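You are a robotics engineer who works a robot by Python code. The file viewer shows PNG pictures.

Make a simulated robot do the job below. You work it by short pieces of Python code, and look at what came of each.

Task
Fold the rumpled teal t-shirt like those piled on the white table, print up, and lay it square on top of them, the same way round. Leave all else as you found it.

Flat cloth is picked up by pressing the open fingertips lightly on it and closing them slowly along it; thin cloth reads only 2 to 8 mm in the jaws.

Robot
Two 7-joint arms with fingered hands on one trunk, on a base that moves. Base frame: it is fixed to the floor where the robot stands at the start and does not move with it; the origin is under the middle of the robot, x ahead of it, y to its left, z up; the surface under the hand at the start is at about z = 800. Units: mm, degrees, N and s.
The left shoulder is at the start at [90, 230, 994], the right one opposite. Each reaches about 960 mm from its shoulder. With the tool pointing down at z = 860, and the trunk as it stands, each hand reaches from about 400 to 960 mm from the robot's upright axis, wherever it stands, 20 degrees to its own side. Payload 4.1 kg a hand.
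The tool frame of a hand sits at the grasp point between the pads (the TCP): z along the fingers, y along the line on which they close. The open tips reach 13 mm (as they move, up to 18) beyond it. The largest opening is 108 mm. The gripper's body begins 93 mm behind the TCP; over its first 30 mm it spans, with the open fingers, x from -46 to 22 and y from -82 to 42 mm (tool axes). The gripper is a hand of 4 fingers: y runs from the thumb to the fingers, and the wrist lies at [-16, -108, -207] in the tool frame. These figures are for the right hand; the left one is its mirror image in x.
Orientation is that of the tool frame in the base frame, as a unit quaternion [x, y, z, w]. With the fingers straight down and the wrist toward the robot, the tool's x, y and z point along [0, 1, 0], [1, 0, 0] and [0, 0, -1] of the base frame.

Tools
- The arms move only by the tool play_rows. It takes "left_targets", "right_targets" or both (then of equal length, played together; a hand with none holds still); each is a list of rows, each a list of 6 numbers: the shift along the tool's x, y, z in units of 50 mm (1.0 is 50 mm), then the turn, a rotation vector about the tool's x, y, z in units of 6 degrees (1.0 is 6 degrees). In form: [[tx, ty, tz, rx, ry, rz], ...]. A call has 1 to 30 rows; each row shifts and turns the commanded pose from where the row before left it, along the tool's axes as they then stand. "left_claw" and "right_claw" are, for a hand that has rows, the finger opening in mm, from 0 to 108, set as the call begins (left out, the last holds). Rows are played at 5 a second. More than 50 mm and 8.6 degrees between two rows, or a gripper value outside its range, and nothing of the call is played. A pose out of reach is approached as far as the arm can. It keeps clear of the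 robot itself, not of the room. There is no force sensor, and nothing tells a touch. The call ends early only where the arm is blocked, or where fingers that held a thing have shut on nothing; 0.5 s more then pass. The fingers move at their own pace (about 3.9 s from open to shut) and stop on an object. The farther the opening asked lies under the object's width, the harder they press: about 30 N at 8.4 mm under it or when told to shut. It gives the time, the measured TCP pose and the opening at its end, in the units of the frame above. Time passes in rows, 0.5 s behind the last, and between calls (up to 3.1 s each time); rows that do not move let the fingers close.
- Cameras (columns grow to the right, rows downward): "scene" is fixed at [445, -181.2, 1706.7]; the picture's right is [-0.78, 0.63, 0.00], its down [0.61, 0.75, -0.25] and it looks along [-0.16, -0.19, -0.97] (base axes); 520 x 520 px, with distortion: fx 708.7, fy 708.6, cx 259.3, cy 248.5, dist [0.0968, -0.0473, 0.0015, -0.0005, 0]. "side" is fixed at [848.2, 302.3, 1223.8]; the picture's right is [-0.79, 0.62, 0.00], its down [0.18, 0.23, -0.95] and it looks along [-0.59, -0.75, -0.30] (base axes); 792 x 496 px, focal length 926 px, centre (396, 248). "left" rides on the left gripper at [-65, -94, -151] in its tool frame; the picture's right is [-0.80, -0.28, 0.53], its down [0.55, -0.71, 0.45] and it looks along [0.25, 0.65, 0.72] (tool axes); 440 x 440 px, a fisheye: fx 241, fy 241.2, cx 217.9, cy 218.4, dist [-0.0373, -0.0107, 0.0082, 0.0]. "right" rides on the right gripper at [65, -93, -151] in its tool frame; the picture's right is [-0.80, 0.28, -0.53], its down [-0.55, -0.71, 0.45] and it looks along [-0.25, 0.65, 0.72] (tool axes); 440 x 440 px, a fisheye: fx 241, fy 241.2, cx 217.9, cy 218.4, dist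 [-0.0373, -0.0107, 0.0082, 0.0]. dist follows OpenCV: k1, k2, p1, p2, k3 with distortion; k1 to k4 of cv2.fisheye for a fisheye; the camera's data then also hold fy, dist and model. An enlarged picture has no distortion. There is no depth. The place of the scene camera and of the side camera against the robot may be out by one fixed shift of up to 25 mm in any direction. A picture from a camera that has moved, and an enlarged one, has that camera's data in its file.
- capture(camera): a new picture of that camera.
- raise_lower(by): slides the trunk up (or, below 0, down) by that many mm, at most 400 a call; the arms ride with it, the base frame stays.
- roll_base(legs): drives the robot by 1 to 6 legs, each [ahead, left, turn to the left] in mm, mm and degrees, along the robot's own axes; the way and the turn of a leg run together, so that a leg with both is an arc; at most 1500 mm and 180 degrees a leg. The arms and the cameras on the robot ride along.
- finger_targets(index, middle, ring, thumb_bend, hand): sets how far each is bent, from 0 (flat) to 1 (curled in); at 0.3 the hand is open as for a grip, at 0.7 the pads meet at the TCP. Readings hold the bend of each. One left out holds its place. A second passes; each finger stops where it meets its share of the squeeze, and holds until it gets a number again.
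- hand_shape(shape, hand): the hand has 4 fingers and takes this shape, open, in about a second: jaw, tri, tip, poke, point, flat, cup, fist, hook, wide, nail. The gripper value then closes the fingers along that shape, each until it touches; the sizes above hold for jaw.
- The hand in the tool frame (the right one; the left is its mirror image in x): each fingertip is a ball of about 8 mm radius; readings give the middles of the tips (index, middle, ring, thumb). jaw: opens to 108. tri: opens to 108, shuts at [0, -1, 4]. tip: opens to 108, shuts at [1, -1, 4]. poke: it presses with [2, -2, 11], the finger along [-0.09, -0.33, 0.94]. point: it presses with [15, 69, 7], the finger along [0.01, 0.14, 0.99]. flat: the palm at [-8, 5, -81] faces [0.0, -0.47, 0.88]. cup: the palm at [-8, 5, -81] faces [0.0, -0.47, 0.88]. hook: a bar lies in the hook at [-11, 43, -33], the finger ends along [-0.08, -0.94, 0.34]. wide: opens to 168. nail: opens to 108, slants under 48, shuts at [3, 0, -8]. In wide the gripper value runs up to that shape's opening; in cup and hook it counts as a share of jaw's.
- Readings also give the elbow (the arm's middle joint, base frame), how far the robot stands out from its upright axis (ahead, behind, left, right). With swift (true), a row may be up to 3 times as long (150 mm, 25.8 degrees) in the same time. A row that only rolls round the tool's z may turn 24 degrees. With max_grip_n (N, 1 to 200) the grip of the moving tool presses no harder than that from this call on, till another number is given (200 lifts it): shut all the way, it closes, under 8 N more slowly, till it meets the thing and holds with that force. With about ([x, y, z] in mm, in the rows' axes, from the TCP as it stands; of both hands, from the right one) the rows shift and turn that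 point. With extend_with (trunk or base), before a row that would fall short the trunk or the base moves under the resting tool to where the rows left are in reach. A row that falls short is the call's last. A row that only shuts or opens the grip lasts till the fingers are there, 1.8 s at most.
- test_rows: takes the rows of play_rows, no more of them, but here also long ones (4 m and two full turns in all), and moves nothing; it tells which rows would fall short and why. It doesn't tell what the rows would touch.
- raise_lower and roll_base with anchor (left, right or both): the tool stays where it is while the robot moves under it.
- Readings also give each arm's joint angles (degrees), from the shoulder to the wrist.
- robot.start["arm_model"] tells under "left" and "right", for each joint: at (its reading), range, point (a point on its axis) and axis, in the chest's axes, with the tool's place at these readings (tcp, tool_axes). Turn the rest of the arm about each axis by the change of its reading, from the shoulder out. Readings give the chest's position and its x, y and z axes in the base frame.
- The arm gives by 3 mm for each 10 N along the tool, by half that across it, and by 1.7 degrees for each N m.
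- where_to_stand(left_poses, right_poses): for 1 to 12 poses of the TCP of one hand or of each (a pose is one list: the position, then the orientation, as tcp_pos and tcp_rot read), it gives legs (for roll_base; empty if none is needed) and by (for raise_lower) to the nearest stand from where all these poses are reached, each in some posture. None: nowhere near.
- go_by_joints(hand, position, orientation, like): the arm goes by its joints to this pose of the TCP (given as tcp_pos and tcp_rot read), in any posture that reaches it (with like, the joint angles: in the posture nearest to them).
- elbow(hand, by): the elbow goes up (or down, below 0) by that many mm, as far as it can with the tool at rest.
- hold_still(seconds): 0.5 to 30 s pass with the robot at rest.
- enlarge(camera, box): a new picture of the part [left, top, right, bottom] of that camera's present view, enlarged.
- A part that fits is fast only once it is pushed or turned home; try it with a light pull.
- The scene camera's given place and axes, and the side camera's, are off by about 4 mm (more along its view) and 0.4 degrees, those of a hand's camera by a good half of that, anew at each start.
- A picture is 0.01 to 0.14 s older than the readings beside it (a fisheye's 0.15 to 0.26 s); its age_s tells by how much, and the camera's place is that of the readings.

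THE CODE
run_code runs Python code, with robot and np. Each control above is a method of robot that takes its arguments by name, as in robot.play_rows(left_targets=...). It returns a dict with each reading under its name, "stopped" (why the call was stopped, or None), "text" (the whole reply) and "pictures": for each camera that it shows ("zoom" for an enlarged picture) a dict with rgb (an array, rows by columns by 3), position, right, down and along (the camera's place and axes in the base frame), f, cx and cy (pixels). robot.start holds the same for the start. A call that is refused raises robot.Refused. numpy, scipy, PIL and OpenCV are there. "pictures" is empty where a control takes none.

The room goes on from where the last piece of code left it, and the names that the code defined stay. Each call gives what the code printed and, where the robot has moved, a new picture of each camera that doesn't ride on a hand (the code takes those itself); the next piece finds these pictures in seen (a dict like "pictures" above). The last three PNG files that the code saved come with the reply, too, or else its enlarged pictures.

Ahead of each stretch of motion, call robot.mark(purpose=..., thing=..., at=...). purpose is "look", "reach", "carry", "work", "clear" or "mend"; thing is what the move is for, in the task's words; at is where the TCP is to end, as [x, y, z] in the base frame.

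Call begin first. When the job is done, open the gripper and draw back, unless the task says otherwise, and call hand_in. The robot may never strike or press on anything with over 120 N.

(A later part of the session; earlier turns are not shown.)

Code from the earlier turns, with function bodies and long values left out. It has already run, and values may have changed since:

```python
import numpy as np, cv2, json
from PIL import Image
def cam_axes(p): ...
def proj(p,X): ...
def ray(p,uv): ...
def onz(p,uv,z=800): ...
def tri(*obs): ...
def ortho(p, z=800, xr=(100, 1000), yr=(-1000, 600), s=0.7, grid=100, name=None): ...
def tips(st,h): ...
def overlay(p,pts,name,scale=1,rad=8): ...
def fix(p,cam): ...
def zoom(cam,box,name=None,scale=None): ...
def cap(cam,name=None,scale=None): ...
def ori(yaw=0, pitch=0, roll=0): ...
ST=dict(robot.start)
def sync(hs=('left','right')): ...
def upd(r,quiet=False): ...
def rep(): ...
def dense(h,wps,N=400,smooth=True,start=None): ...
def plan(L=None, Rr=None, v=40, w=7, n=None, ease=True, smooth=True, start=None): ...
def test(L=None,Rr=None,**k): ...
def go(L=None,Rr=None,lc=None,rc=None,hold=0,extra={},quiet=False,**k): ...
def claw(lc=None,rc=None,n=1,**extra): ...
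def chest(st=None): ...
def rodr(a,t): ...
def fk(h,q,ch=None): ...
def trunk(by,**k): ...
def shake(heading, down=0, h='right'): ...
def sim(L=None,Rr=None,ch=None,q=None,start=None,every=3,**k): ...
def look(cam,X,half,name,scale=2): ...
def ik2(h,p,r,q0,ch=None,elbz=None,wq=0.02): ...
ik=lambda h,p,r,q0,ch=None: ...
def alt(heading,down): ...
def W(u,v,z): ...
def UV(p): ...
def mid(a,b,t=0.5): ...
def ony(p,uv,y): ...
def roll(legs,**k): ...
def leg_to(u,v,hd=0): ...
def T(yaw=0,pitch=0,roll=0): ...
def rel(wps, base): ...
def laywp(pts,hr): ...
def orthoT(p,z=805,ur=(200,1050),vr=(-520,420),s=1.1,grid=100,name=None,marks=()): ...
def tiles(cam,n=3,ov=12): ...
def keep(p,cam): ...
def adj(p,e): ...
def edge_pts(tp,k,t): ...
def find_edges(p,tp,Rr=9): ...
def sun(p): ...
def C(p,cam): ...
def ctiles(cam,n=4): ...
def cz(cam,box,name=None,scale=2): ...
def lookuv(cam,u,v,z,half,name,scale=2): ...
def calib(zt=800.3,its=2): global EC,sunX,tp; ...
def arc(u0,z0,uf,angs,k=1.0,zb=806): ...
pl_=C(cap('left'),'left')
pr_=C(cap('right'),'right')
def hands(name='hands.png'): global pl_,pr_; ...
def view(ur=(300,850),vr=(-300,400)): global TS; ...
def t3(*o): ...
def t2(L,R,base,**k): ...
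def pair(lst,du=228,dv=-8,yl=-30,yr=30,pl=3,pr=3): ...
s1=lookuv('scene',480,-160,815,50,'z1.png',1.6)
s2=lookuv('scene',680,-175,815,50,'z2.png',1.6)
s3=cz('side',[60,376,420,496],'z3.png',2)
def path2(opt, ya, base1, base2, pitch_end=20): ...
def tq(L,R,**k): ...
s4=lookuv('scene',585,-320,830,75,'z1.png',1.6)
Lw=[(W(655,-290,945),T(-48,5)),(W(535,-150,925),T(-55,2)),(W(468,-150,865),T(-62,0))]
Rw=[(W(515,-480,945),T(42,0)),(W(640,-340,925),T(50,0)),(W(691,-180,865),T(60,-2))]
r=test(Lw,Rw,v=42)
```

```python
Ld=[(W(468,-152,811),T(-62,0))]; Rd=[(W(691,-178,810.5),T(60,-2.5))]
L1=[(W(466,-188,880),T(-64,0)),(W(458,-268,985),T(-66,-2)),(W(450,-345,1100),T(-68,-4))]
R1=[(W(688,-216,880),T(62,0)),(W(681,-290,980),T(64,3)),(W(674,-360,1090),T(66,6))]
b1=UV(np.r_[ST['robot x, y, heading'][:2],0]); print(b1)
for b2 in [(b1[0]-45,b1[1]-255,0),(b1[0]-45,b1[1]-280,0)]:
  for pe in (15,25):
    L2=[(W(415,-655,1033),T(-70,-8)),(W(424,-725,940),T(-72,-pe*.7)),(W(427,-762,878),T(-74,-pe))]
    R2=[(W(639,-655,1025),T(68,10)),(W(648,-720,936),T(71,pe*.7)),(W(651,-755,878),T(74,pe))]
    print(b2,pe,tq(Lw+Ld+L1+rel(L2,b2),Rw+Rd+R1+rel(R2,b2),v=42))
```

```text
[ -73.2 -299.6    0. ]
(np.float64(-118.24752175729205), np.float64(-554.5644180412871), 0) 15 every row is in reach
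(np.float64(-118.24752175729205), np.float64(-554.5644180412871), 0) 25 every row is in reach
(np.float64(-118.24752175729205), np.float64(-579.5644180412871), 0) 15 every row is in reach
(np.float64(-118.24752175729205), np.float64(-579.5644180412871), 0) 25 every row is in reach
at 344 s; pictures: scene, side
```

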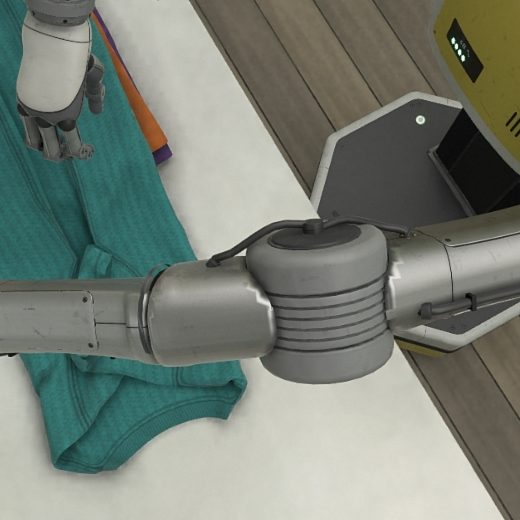

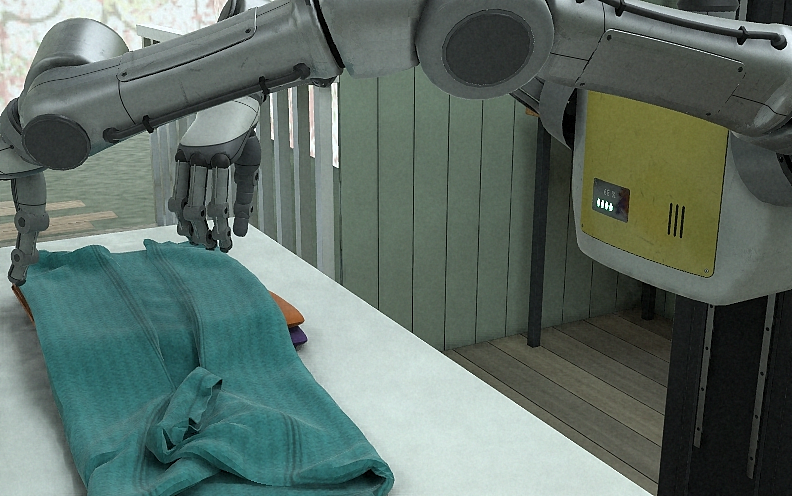

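```python
Lw[-1]=(W(468,-151,848),T(-62,0)); Rw[-1]=(W(691,-179,848),T(60,-2))
Lw.insert(2,(W(475,-148,880),T(-60,0))); Rw.insert(2,(W(686,-205,885),T(58,-2)))
r=test(Lw,Rw,v=42)
if 'every row' in r['text']:
    go(Lw,Rw,lc=42,rc=42,v=42)
    hands()
    a=orthoT([pl_],z=815,ur=(400,560),vr=(-240,-80),s=4,grid=20)
    b=orthoT([pr_],z=815,ur=(610,770),vr=(-260,-100),s=4,grid=20)
    Image.fromarray(np.hstack([a,b])).save('o2.png')
```

```text
17 rows: every row is in reach
left fingertips at the last pose, as now bent (base frame): [[437.0, -250.0, 844.0], [455.0, -245.0, 844.0], [471.0, -239.0, 848.0], [430.0, -198.0, 845.0]]
right fingertips at the last pose, as now bent (base frame): [[663.0, -263.0, 844.0], [677.0, -276.0, 843.0], [692.0, -286.0, 848.0], [638.0, -311.0, 847.0]]
t 348.1 base [-120.3, -284.2, -9.2] chest z 1066.7
  left [436.9, -222.6, 848.1] err [-0.9  1.3  0.1] 0.3 open 40.1 q [113.7, 66.9, -136.9, 115.2, -34.4, 10.1, 130.8] elb [293.1, 124.0, 1260.0]
  right [654.5, -287.4, 848.0] err [ 1.  -0.2  0. ] 0.2 open 41.6 q [98.5, 18.8, -94.7, 61.0, 110.6, -40.2, -3.4] elb [314.0, -556.0, 1137.0]
at 348 s; pictures: scene, side, hands.png, o2.png
```

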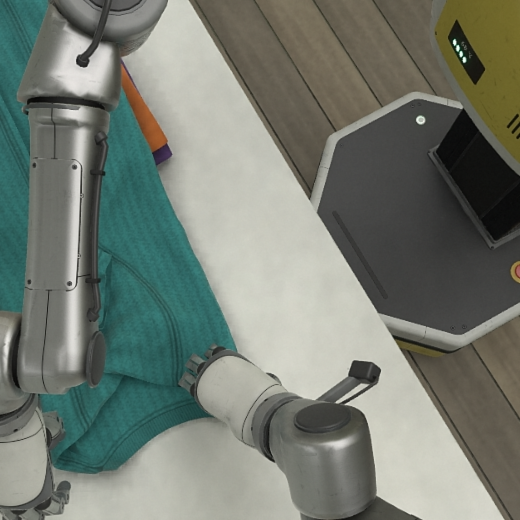

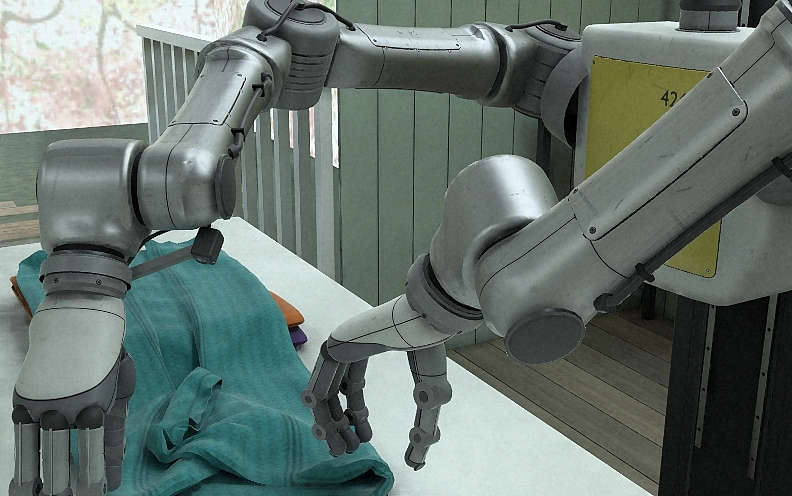

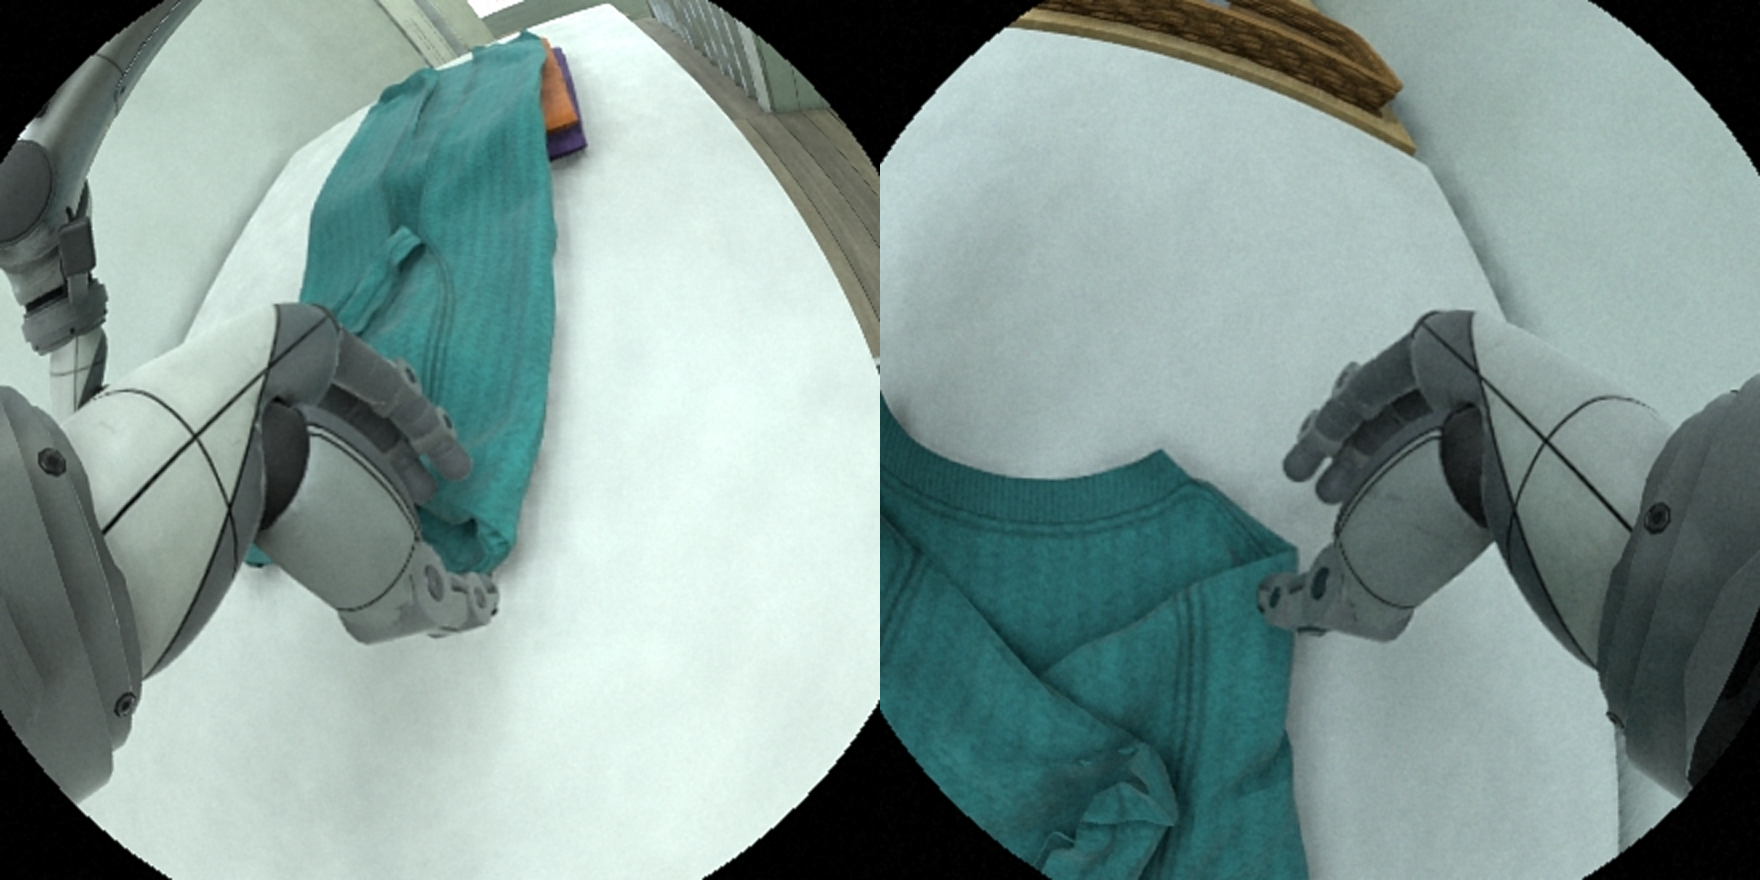

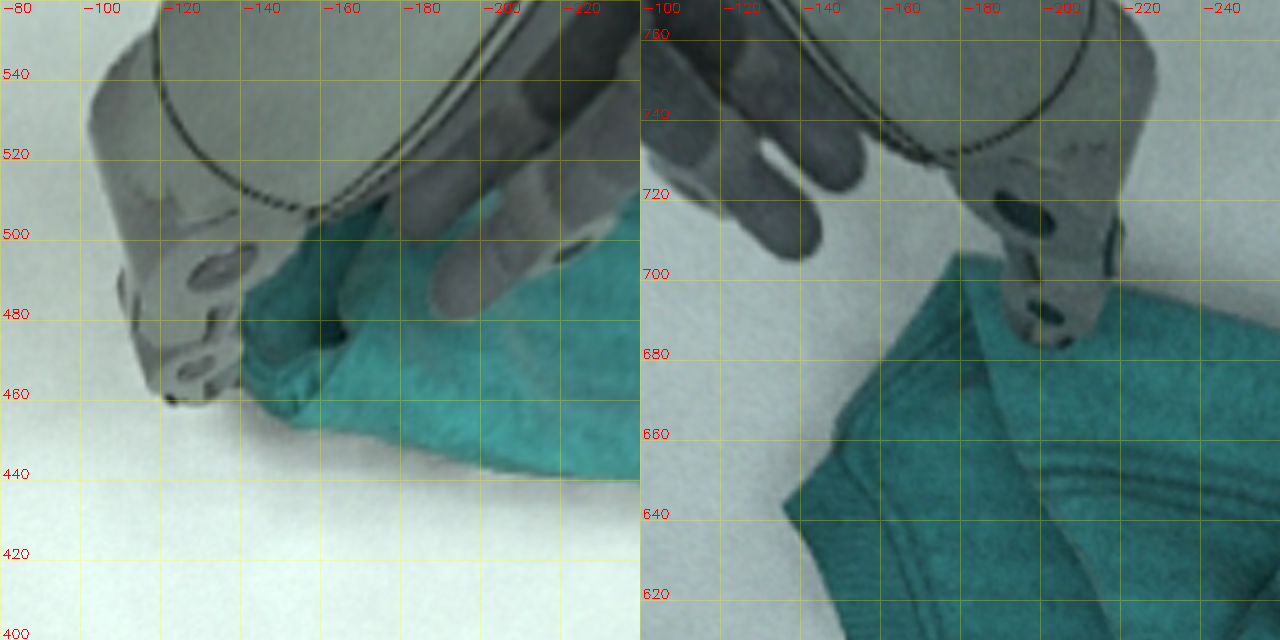

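```python
Ld=[(W(467,-158,810.5),T(-62,1))]; Rd=[(W(691,-185,809.5),T(60,-2.5))]
r=test(Ld,Rd,n=4)
if 'every row' in r['text']:
    go(Ld,Rd,n=4)
    for h in ('left','right'): print(np.array([UV(t) for t in tips(ST,h)]).round(1))
    claw(lc=0,rc=0,n=10)
    print(np.array(ST['left_fingertips']).round(1),np.array(ST['right_fingertips']).round(1))
    robot.mark(purpose='work',thing='teal t-shirt: fold the collar half over onto the pile',at=[float(x) for x in W(427,-762,878)])
    go([(W(466,-166,840),T(-62,0)),(W(464,-188,875),T(-63,0))],[(W(691,-193,840),T(60,-1)),(W(690,-214,875),T(61,0))],v=22)
    hands()
    cz('side',[0,300,480,496],'z2.png',1.8);
```

```text
4 rows: every row is in reach
left fingertips at the last pose, as now bent (base frame): [[435.0, -259.0, 807.0], [454.0, -254.0, 807.0], [471.0, -248.0, 811.0], [427.0, -202.0, 807.0]]
right fingertips at the last pose, as now bent (base frame): [[664.0, -266.0, 805.0], [678.0, -279.0, 804.0], [693.0, -290.0, 809.0], [636.0, -318.0, 809.0]]
t 349.3 base [-120.3, -284.2, -9.2] chest z 1065.7
  left [434.9, -229.8, 814.6] err [-0.8  0.8  4.1] 0.6 open 40.3 q [107.4, 65.5, -134.4, 114.7, -34.8, 5.6, 128.9] elb [309.0, 122.0, 1230.0]
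  right [653.2, -293.5, 815.5] err [ 0.7 -0.4  6. ] 0.2 open 42.1 q [96.7, 17.4, -97.0, 59.4, 111.3, -38.5, -4.8] elb [316.0, -551.0, 1120.0]
[[ 472.1 -184.9  810.5]
 [ 488.6 -177.6  811.5]
 [ 504.  -170.   815.3]
 [ 453.8 -130.7  810.5]]
[[ 698.  -155.9  810.3]
 [ 714.7 -165.8  809.1]
 [ 730.5 -174.3  814.4]
 [ 678.9 -211.3  813.3]]
t 354.0 base [-120.3, -284.2, -9.2] chest z 1065.3
  left [435.1, -230.6, 815.7] err [-0.6  0.   5.2] 0.5 open 0.0 q [107.5, 65.5, -134.3, 114.6, -34.8, 5.9, 128.8] elb [309.0, 122.0, 1230.0]
  right [652.9, -294.0, 815.0] err [ 0.4 -0.9  5.5] 0.2 open 0.0 q [96.8, 17.4, -97.1, 59.5, 111.2, -38.3, -4.6] elb [316.0, -551.0, 1119.0]
[[-7.7 11.1  5.6]
 [ 9.5 10.7  5.2]
 [27.1  4.4  0.3]
 [-1.  -5.5  4.5]] [[  8.1  -3.3   2.7]
 [-10.3   0.2   5.1]
 [-27.8  -0.1   0.1]
 [  0.  -15.7   1.6]]
t 355.5 base [-120.3, -284.2, -9.2] chest z 1066.7
  left [427.5, -258.1, 874.8] err [-0.5  1.7 -0.2] 0.1 open 0.0 q [118.8, 62.9, -137.6, 116.3, -31.3, 9.7, 133.5] elb [296.0, 95.0, 1285.0]
  right [647.8, -322.0, 875.4] err [ 0.9 -0.4  0.4] 0.3 open 0.0 q [100.2, 25.9, -95.4, 68.6, 111.9, -38.3, -4.1] elb [305.0, -597.0, 1162.0]
at 356 s; pictures: scene, side, hands.png, z2.png
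```

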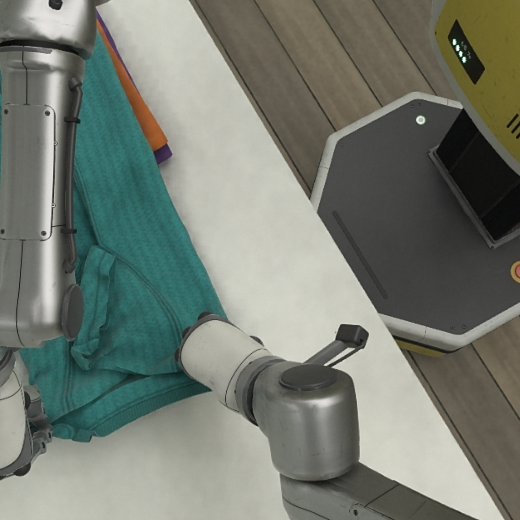

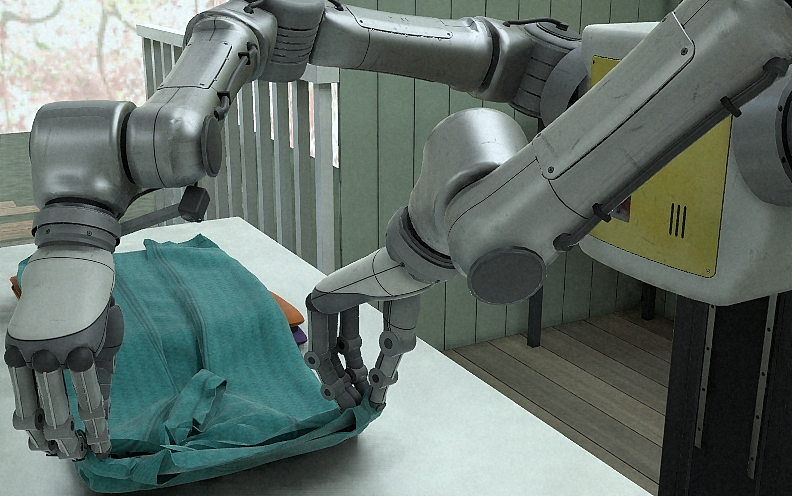

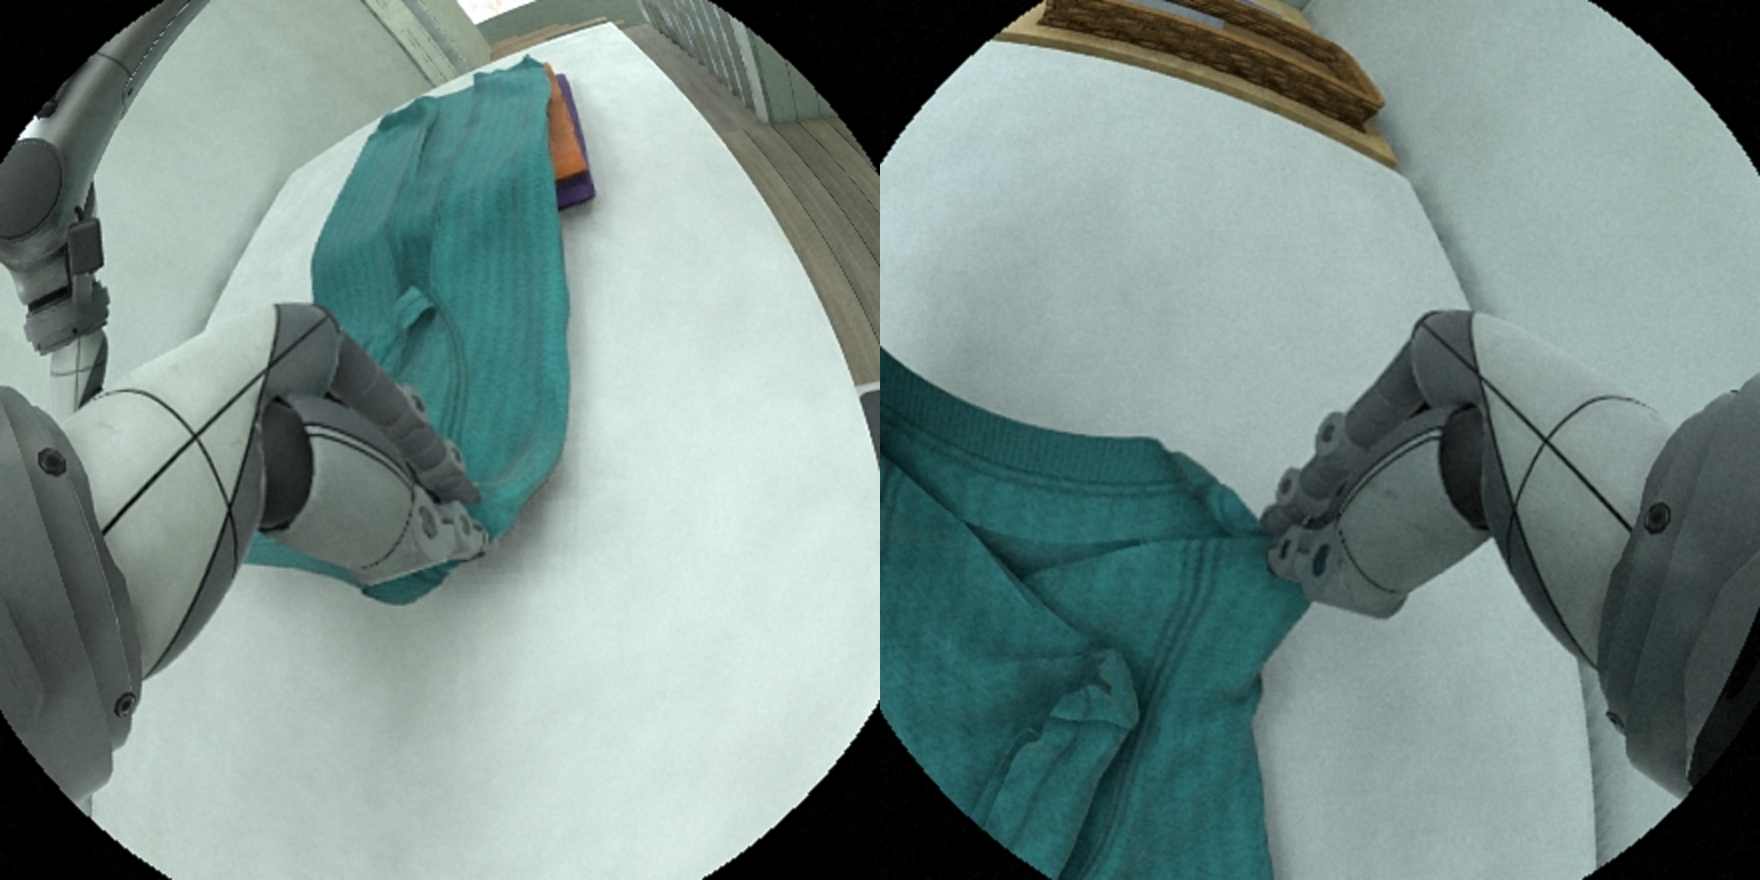

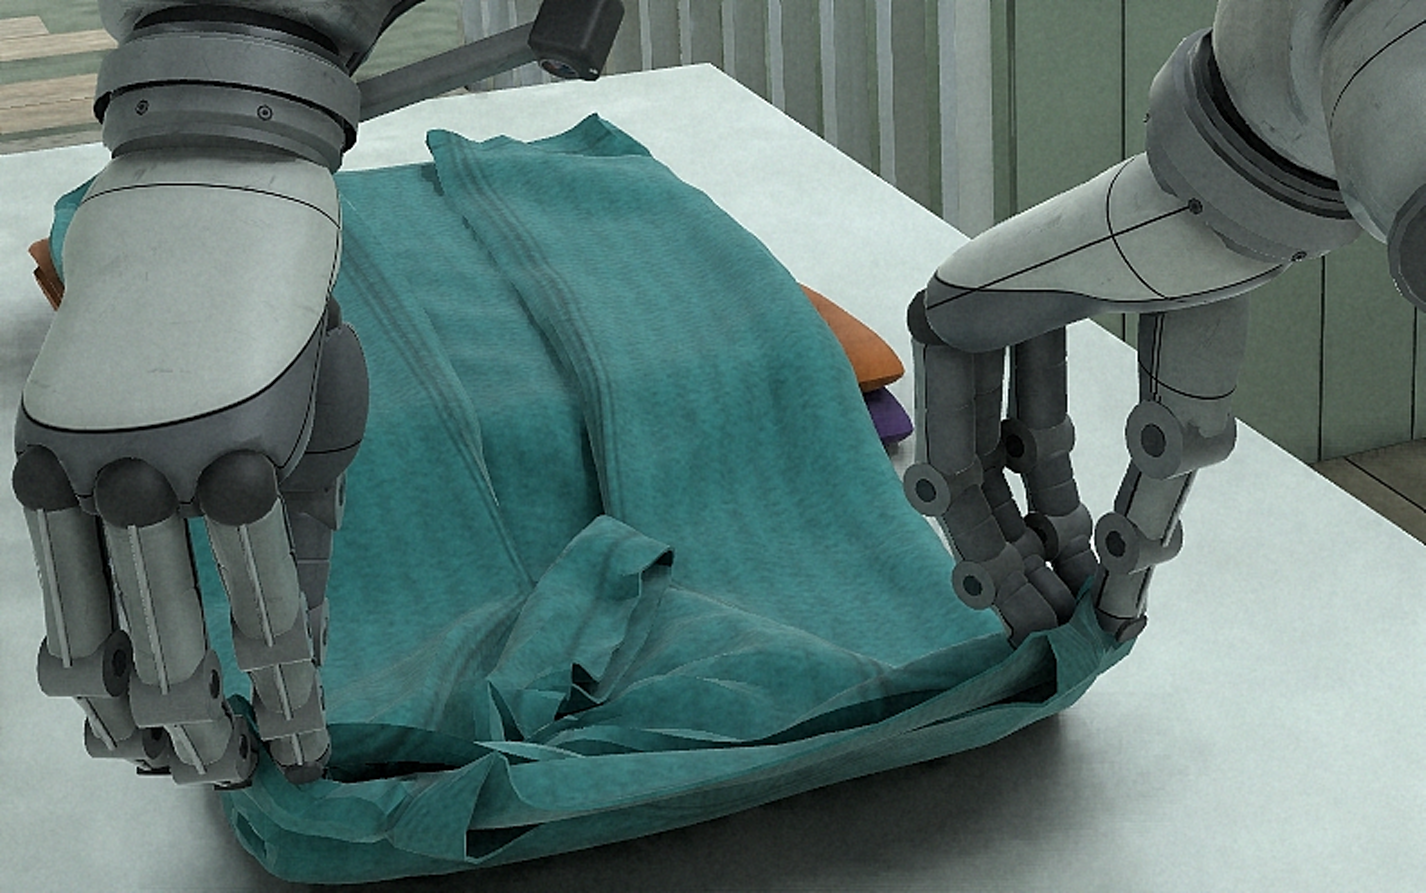

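```python
L1=[(W(457,-262,980),T(-66,-2)),(W(448,-340,1088),T(-68,-4))]
R1=[(W(684,-284,970),T(63,3)),(W(676,-354,1074),T(66,6))]
r=test(L1,R1,v=30)
if 'every row' in r['text']:
    go(L1,R1,v=30)
    hands()
    cz('side',[0,0,520,496],'z2.png',1.6);
```

```text
11 rows: every row is in reach
left fingertips at the last pose, as now bent (base frame): [[382.0, -418.0, 1082.0], [398.0, -415.0, 1082.0], [414.0, -404.0, 1087.0], [385.0, -402.0, 1084.0]]
right fingertips at the last pose, as now bent (base frame): [[603.0, -456.0, 1072.0], [618.0, -463.0, 1070.0], [634.0, -474.0, 1075.0], [603.0, -469.0, 1071.0]]
t 359.3 base [-120.3, -284.2, -9.2] chest z 1065.8
  left [387.0, -407.3, 1088.2] err [-0.9 -0.   0.2] 0.3 open 0.0 q [142.1, 48.2, -128.3, 101.9, -18.3, 35.0, 147.4] elb [237.0, -20.0, 1401.0]
  right [610.2, -459.2, 1074.5] err [-0.5 -1.7  0.5] 0.2 open 0.0 q [105.6, 48.4, -80.8, 75.4, 124.0, -55.7, -20.0] elb [236.0, -716.0, 1236.0]
at 359 s; pictures: scene, side, hands.png, z2.png
```

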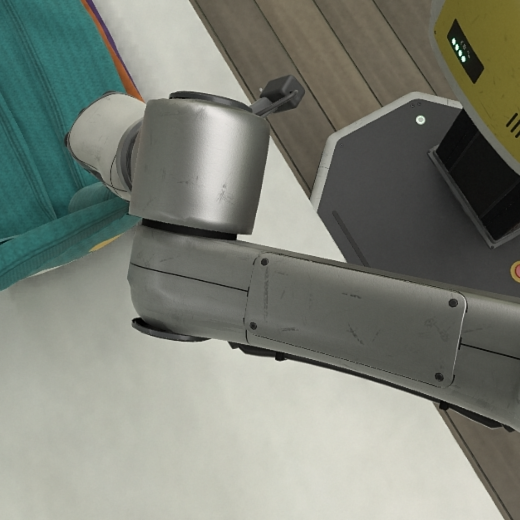

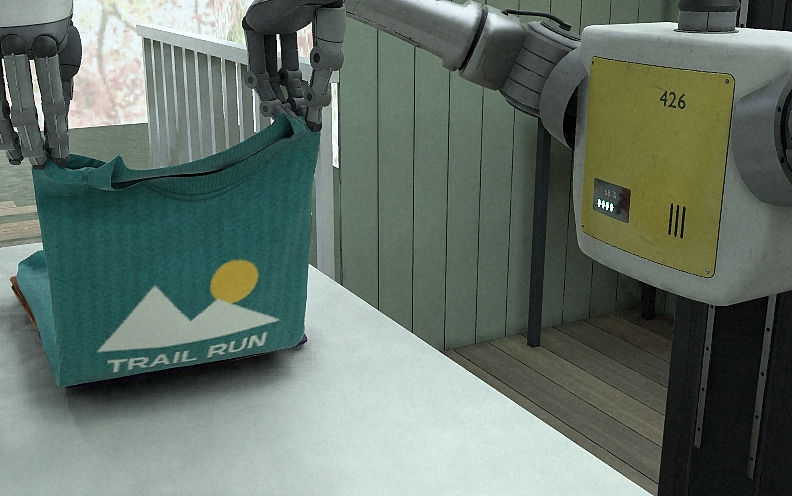

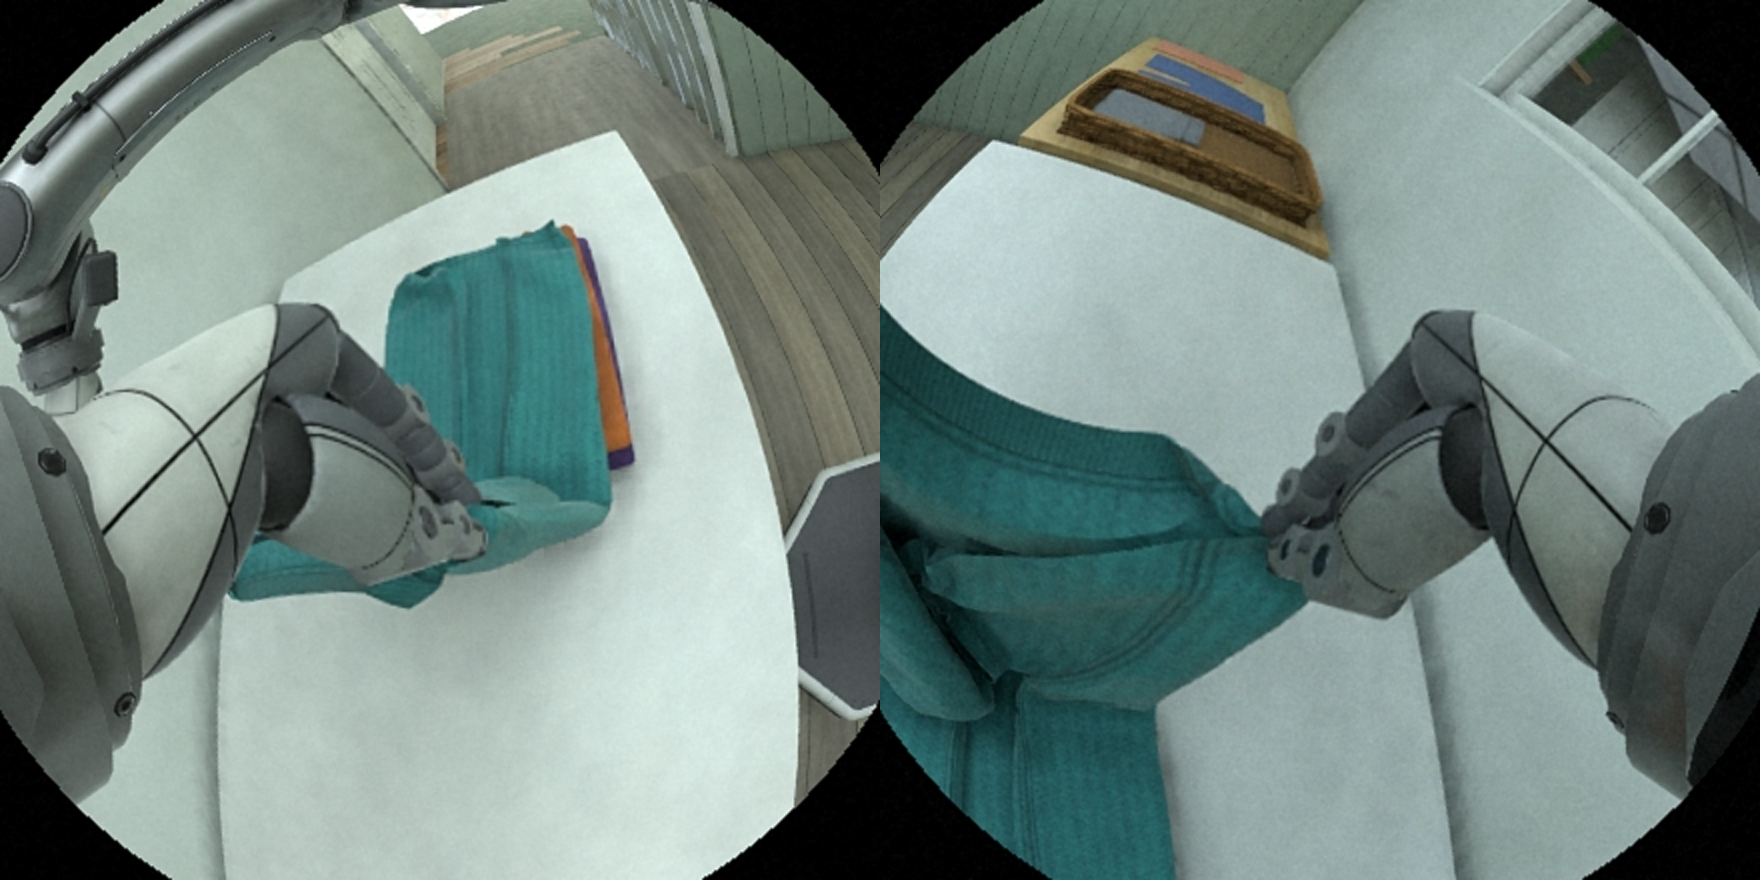

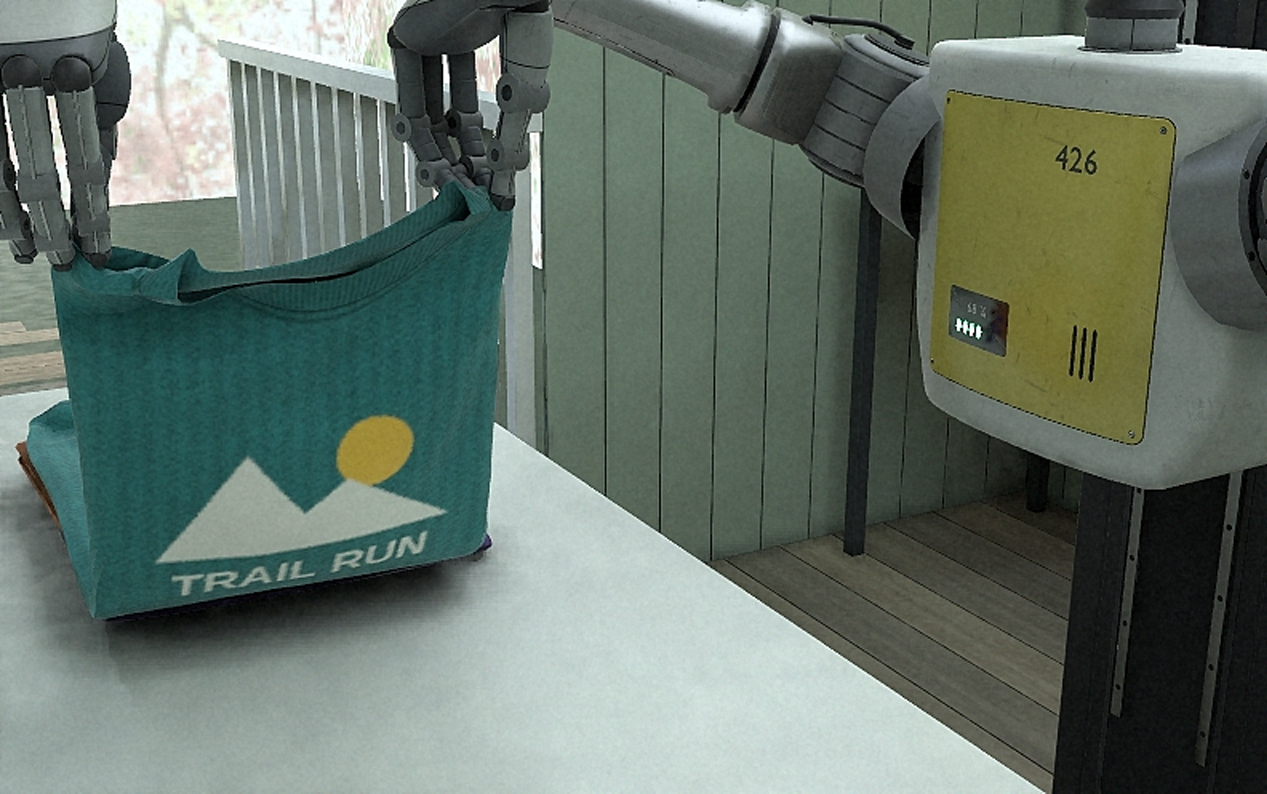

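```python
robot.mark(purpose='work',thing='teal t-shirt: fold the collar half over onto the pile',at=[float(x) for x in W(403,-580,1088)])
r=roll([[-45,-240,0]])
print(r.get('stopped'),UV(np.array(ST['left_tcp_pos'])),UV(np.array(ST['right_tcp_pos'])))
hands()
TS=[C(p,'scene') for p in tiles('scene',2)]
orthoT(TS,z=845,ur=(330,750),vr=(-650,-350),s=2,grid=50,name='o1.png')
sz=cz('side',[0,180,340,420],'z2.png',1.8);
```

```text
t 361.6 base [-201.7, -511.1, -9.6] chest z 1065.8
  left [304.8, -632.7, 1088.0] err [0. 0. 0.] 0.0 open 0.0 q [142.1, 48.2, -128.3, 101.9, -18.3, 35.0, 147.4] elb [155.0, -245.0, 1401.0]
  right [528.3, -684.7, 1075.0] err [0. 0. 0.] 0.0 open 0.0 q [105.6, 48.3, -80.8, 75.2, 124.1, -55.8, -20.0] elb [153.0, -940.0, 1236.0]
None [ 402.  -575.8 1088. ] [ 631.  -591.4 1075. ]
at 362 s; pictures: scene, side, hands.png, o1.png, z2.png
```

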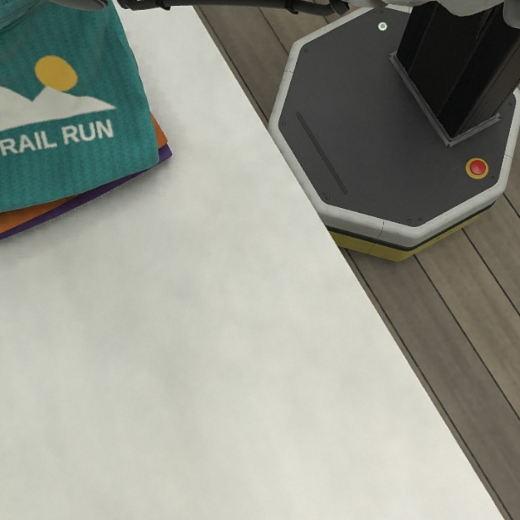

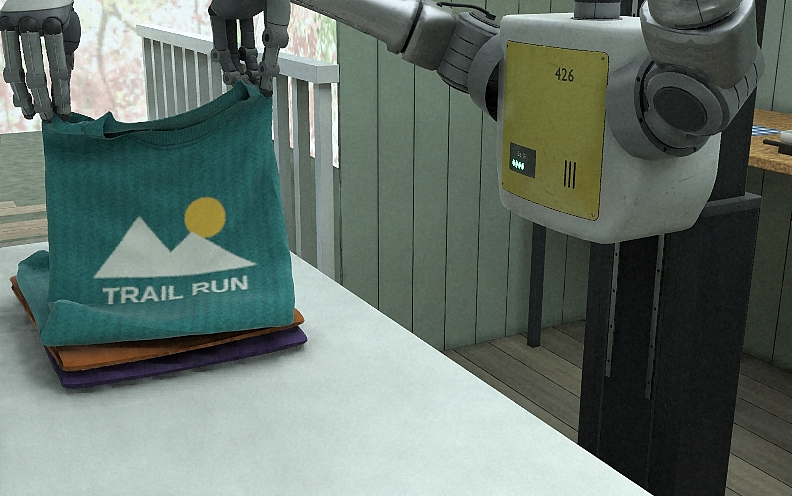

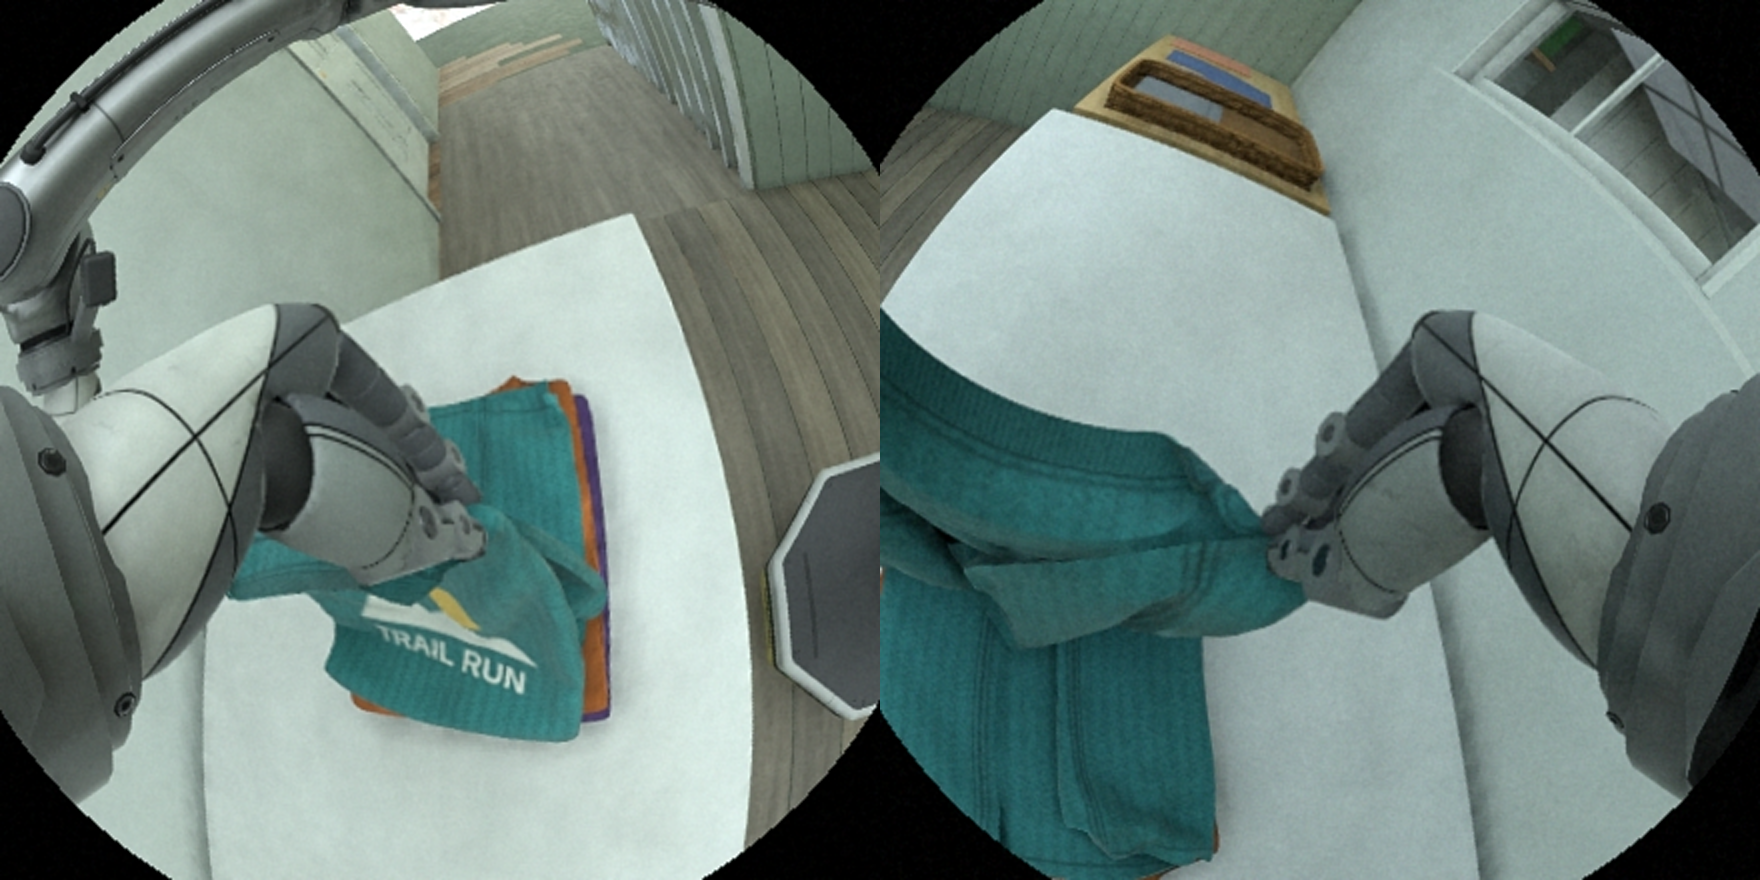

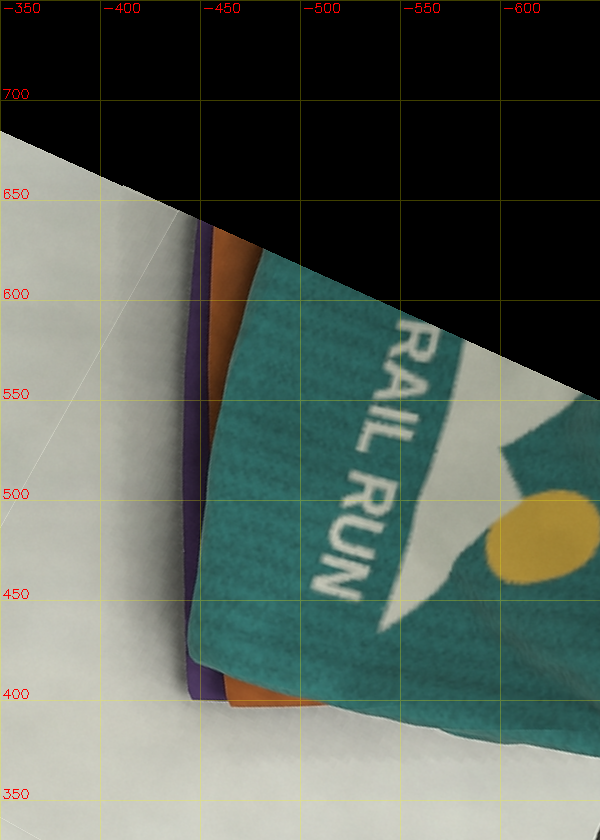

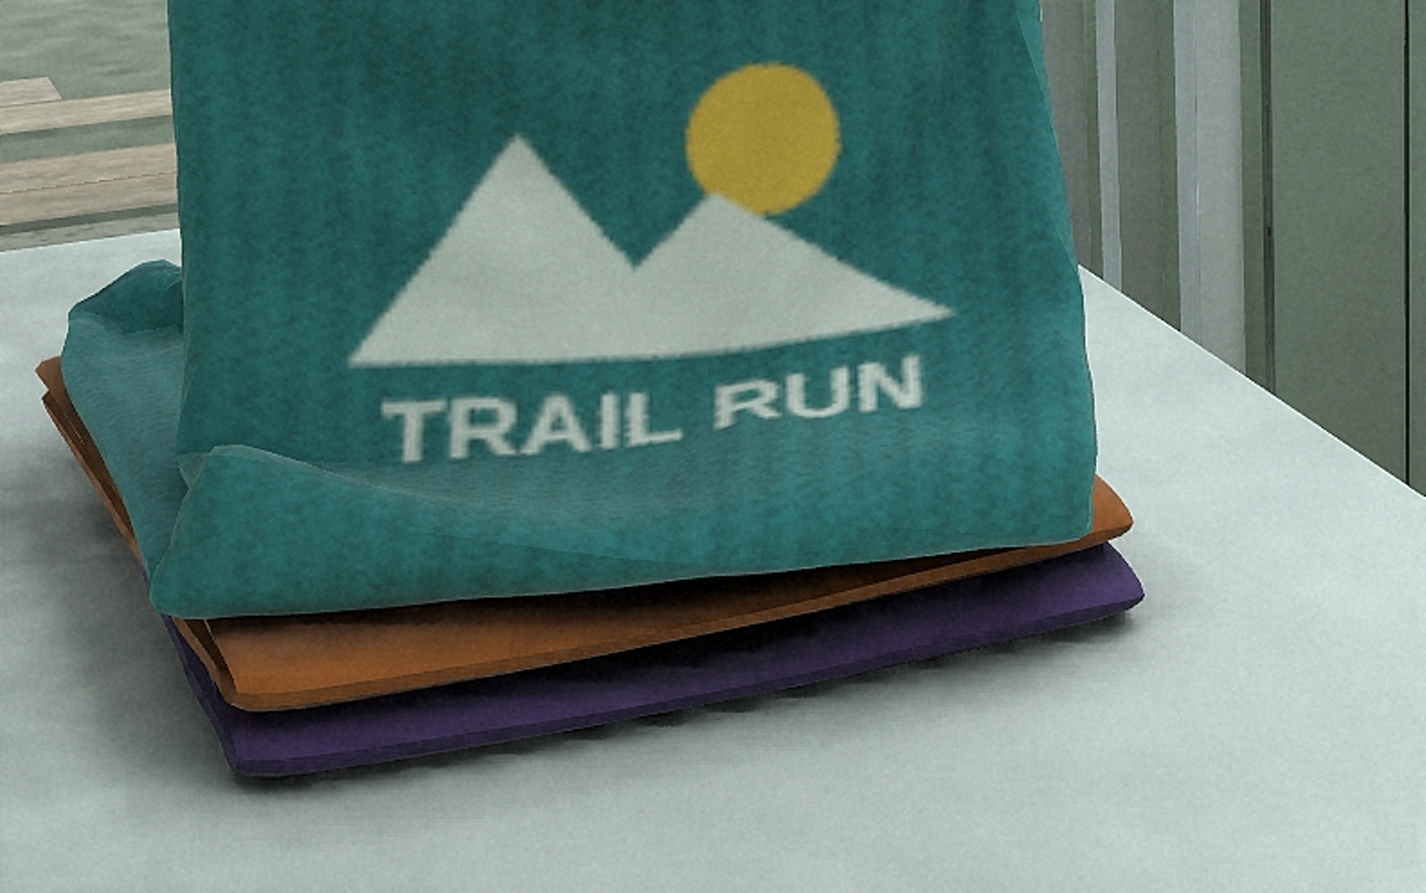

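```python
lz=lookuv('left',520,-510,880,75,'z1.png',2)
sc=cz('scene',[0,40,200,240],'z3.png',1.8)
```

```text
left [221.3 340.4]
at 362 s; pictures: z1.png, z3.png
```

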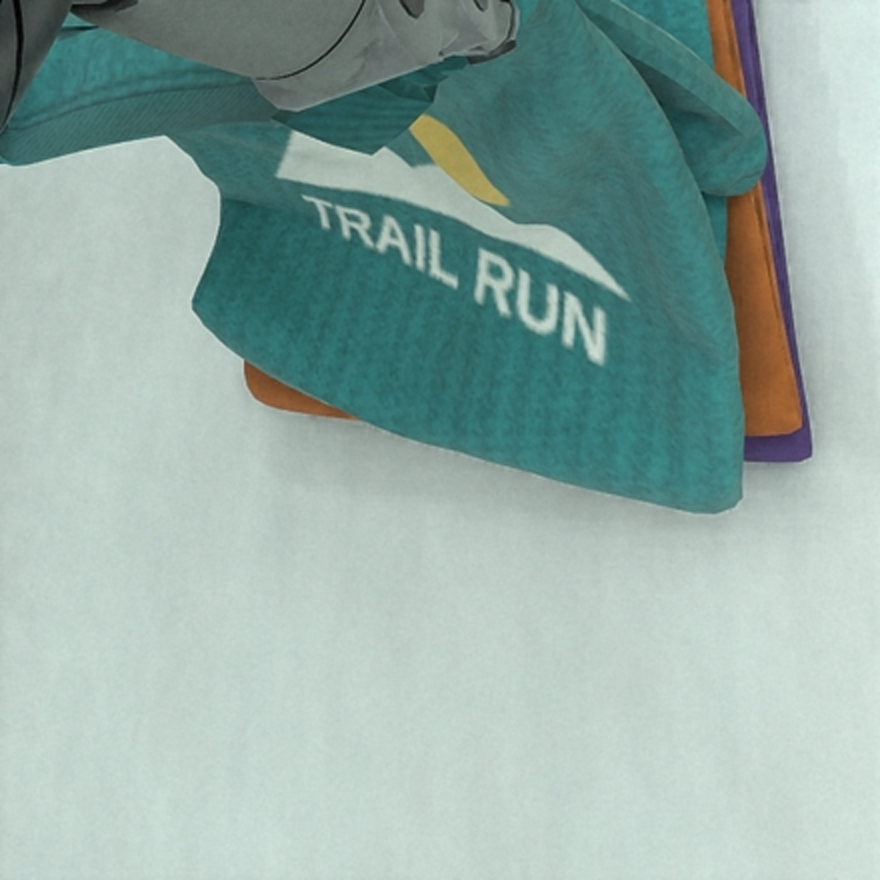

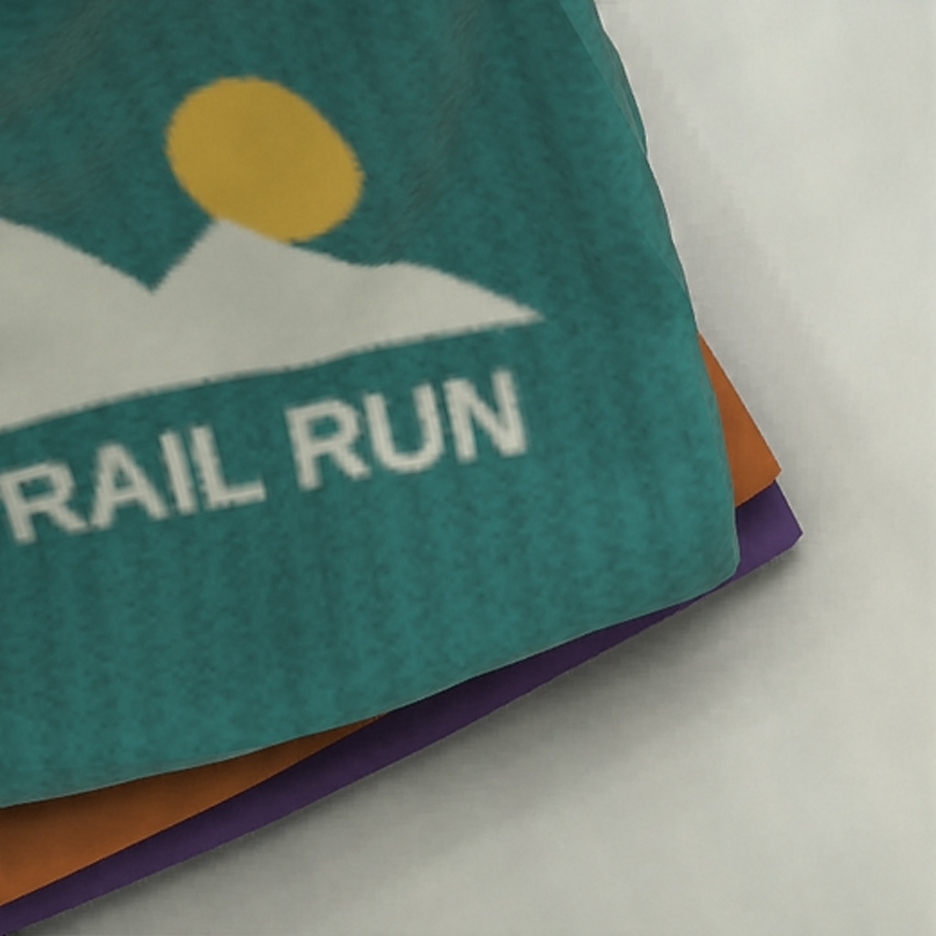

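```python
print('base near',t3((sz,(955,315)),(lz,(630,300)),(sc,(543,317))))
print('base far',t3((sz,(350,363)),(lz,(277,177))))
print('N bottom',t3((sz,(920,405)),(lz,(603,363)),(sc,(525,453))))
print('T bottom',t3((sz,(410,460)),(lz,(322,228))))
print('fold far',t3((sz,(152,597)),(lz,(193,303))))
print('fold near',t3((sz,(1090,532)),(lz,(740,500)),(sc,(735,575))))
print('peak2',t3((sz,(715,193)),(sc,(222,216))))
print('valley',t3((sz,(635,268)),(sc,(152,292))))
print('far kink',t3((sz,(215,447)),(lz,(219,190))))
print('orange far',t3((sz,(235,700)),(lz,(252,395))),'near',t3((sz,(1133,520)),(lz,(800,430)),(sc,(780,470))))
```

```text
base near (array([ 436.2, -516.3,  892.1]), array([1.3, 1.1, 1.7]))
base far (array([ 609.6, -568.2,  889.2]), array([1., 1.]))
N bottom (array([ 456.7, -494. ,  872.2]), array([1.8, 1.7, 2.4]))
T bottom (array([ 599.3, -546.3,  863.8]), array([0.5, 0.5]))
fold far (array([ 683.6, -510.9,  852.7]), array([4.6, 4.6]))
fold near (array([ 420.7, -449.5,  838.9]), array([2.1, 2.4, 3.2]))
peak2 (array([ 497.3, -560.3,  929.7]), array([0.5, 0.5]))
valley (array([ 523.2, -562.4,  908.5]), array([0.6, 0.6]))
far kink (array([ 654.4, -563.7,  874.5]), array([3.5, 3.5]))
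orange far (array([ 665.6, -471. ,  829.6]), array([1.4, 1.4])) near (array([ 396. , -473. ,  831.2]), array([1.4, 1. , 1.6]))
at 362 s; pictures: none, as the robot has not moved
```

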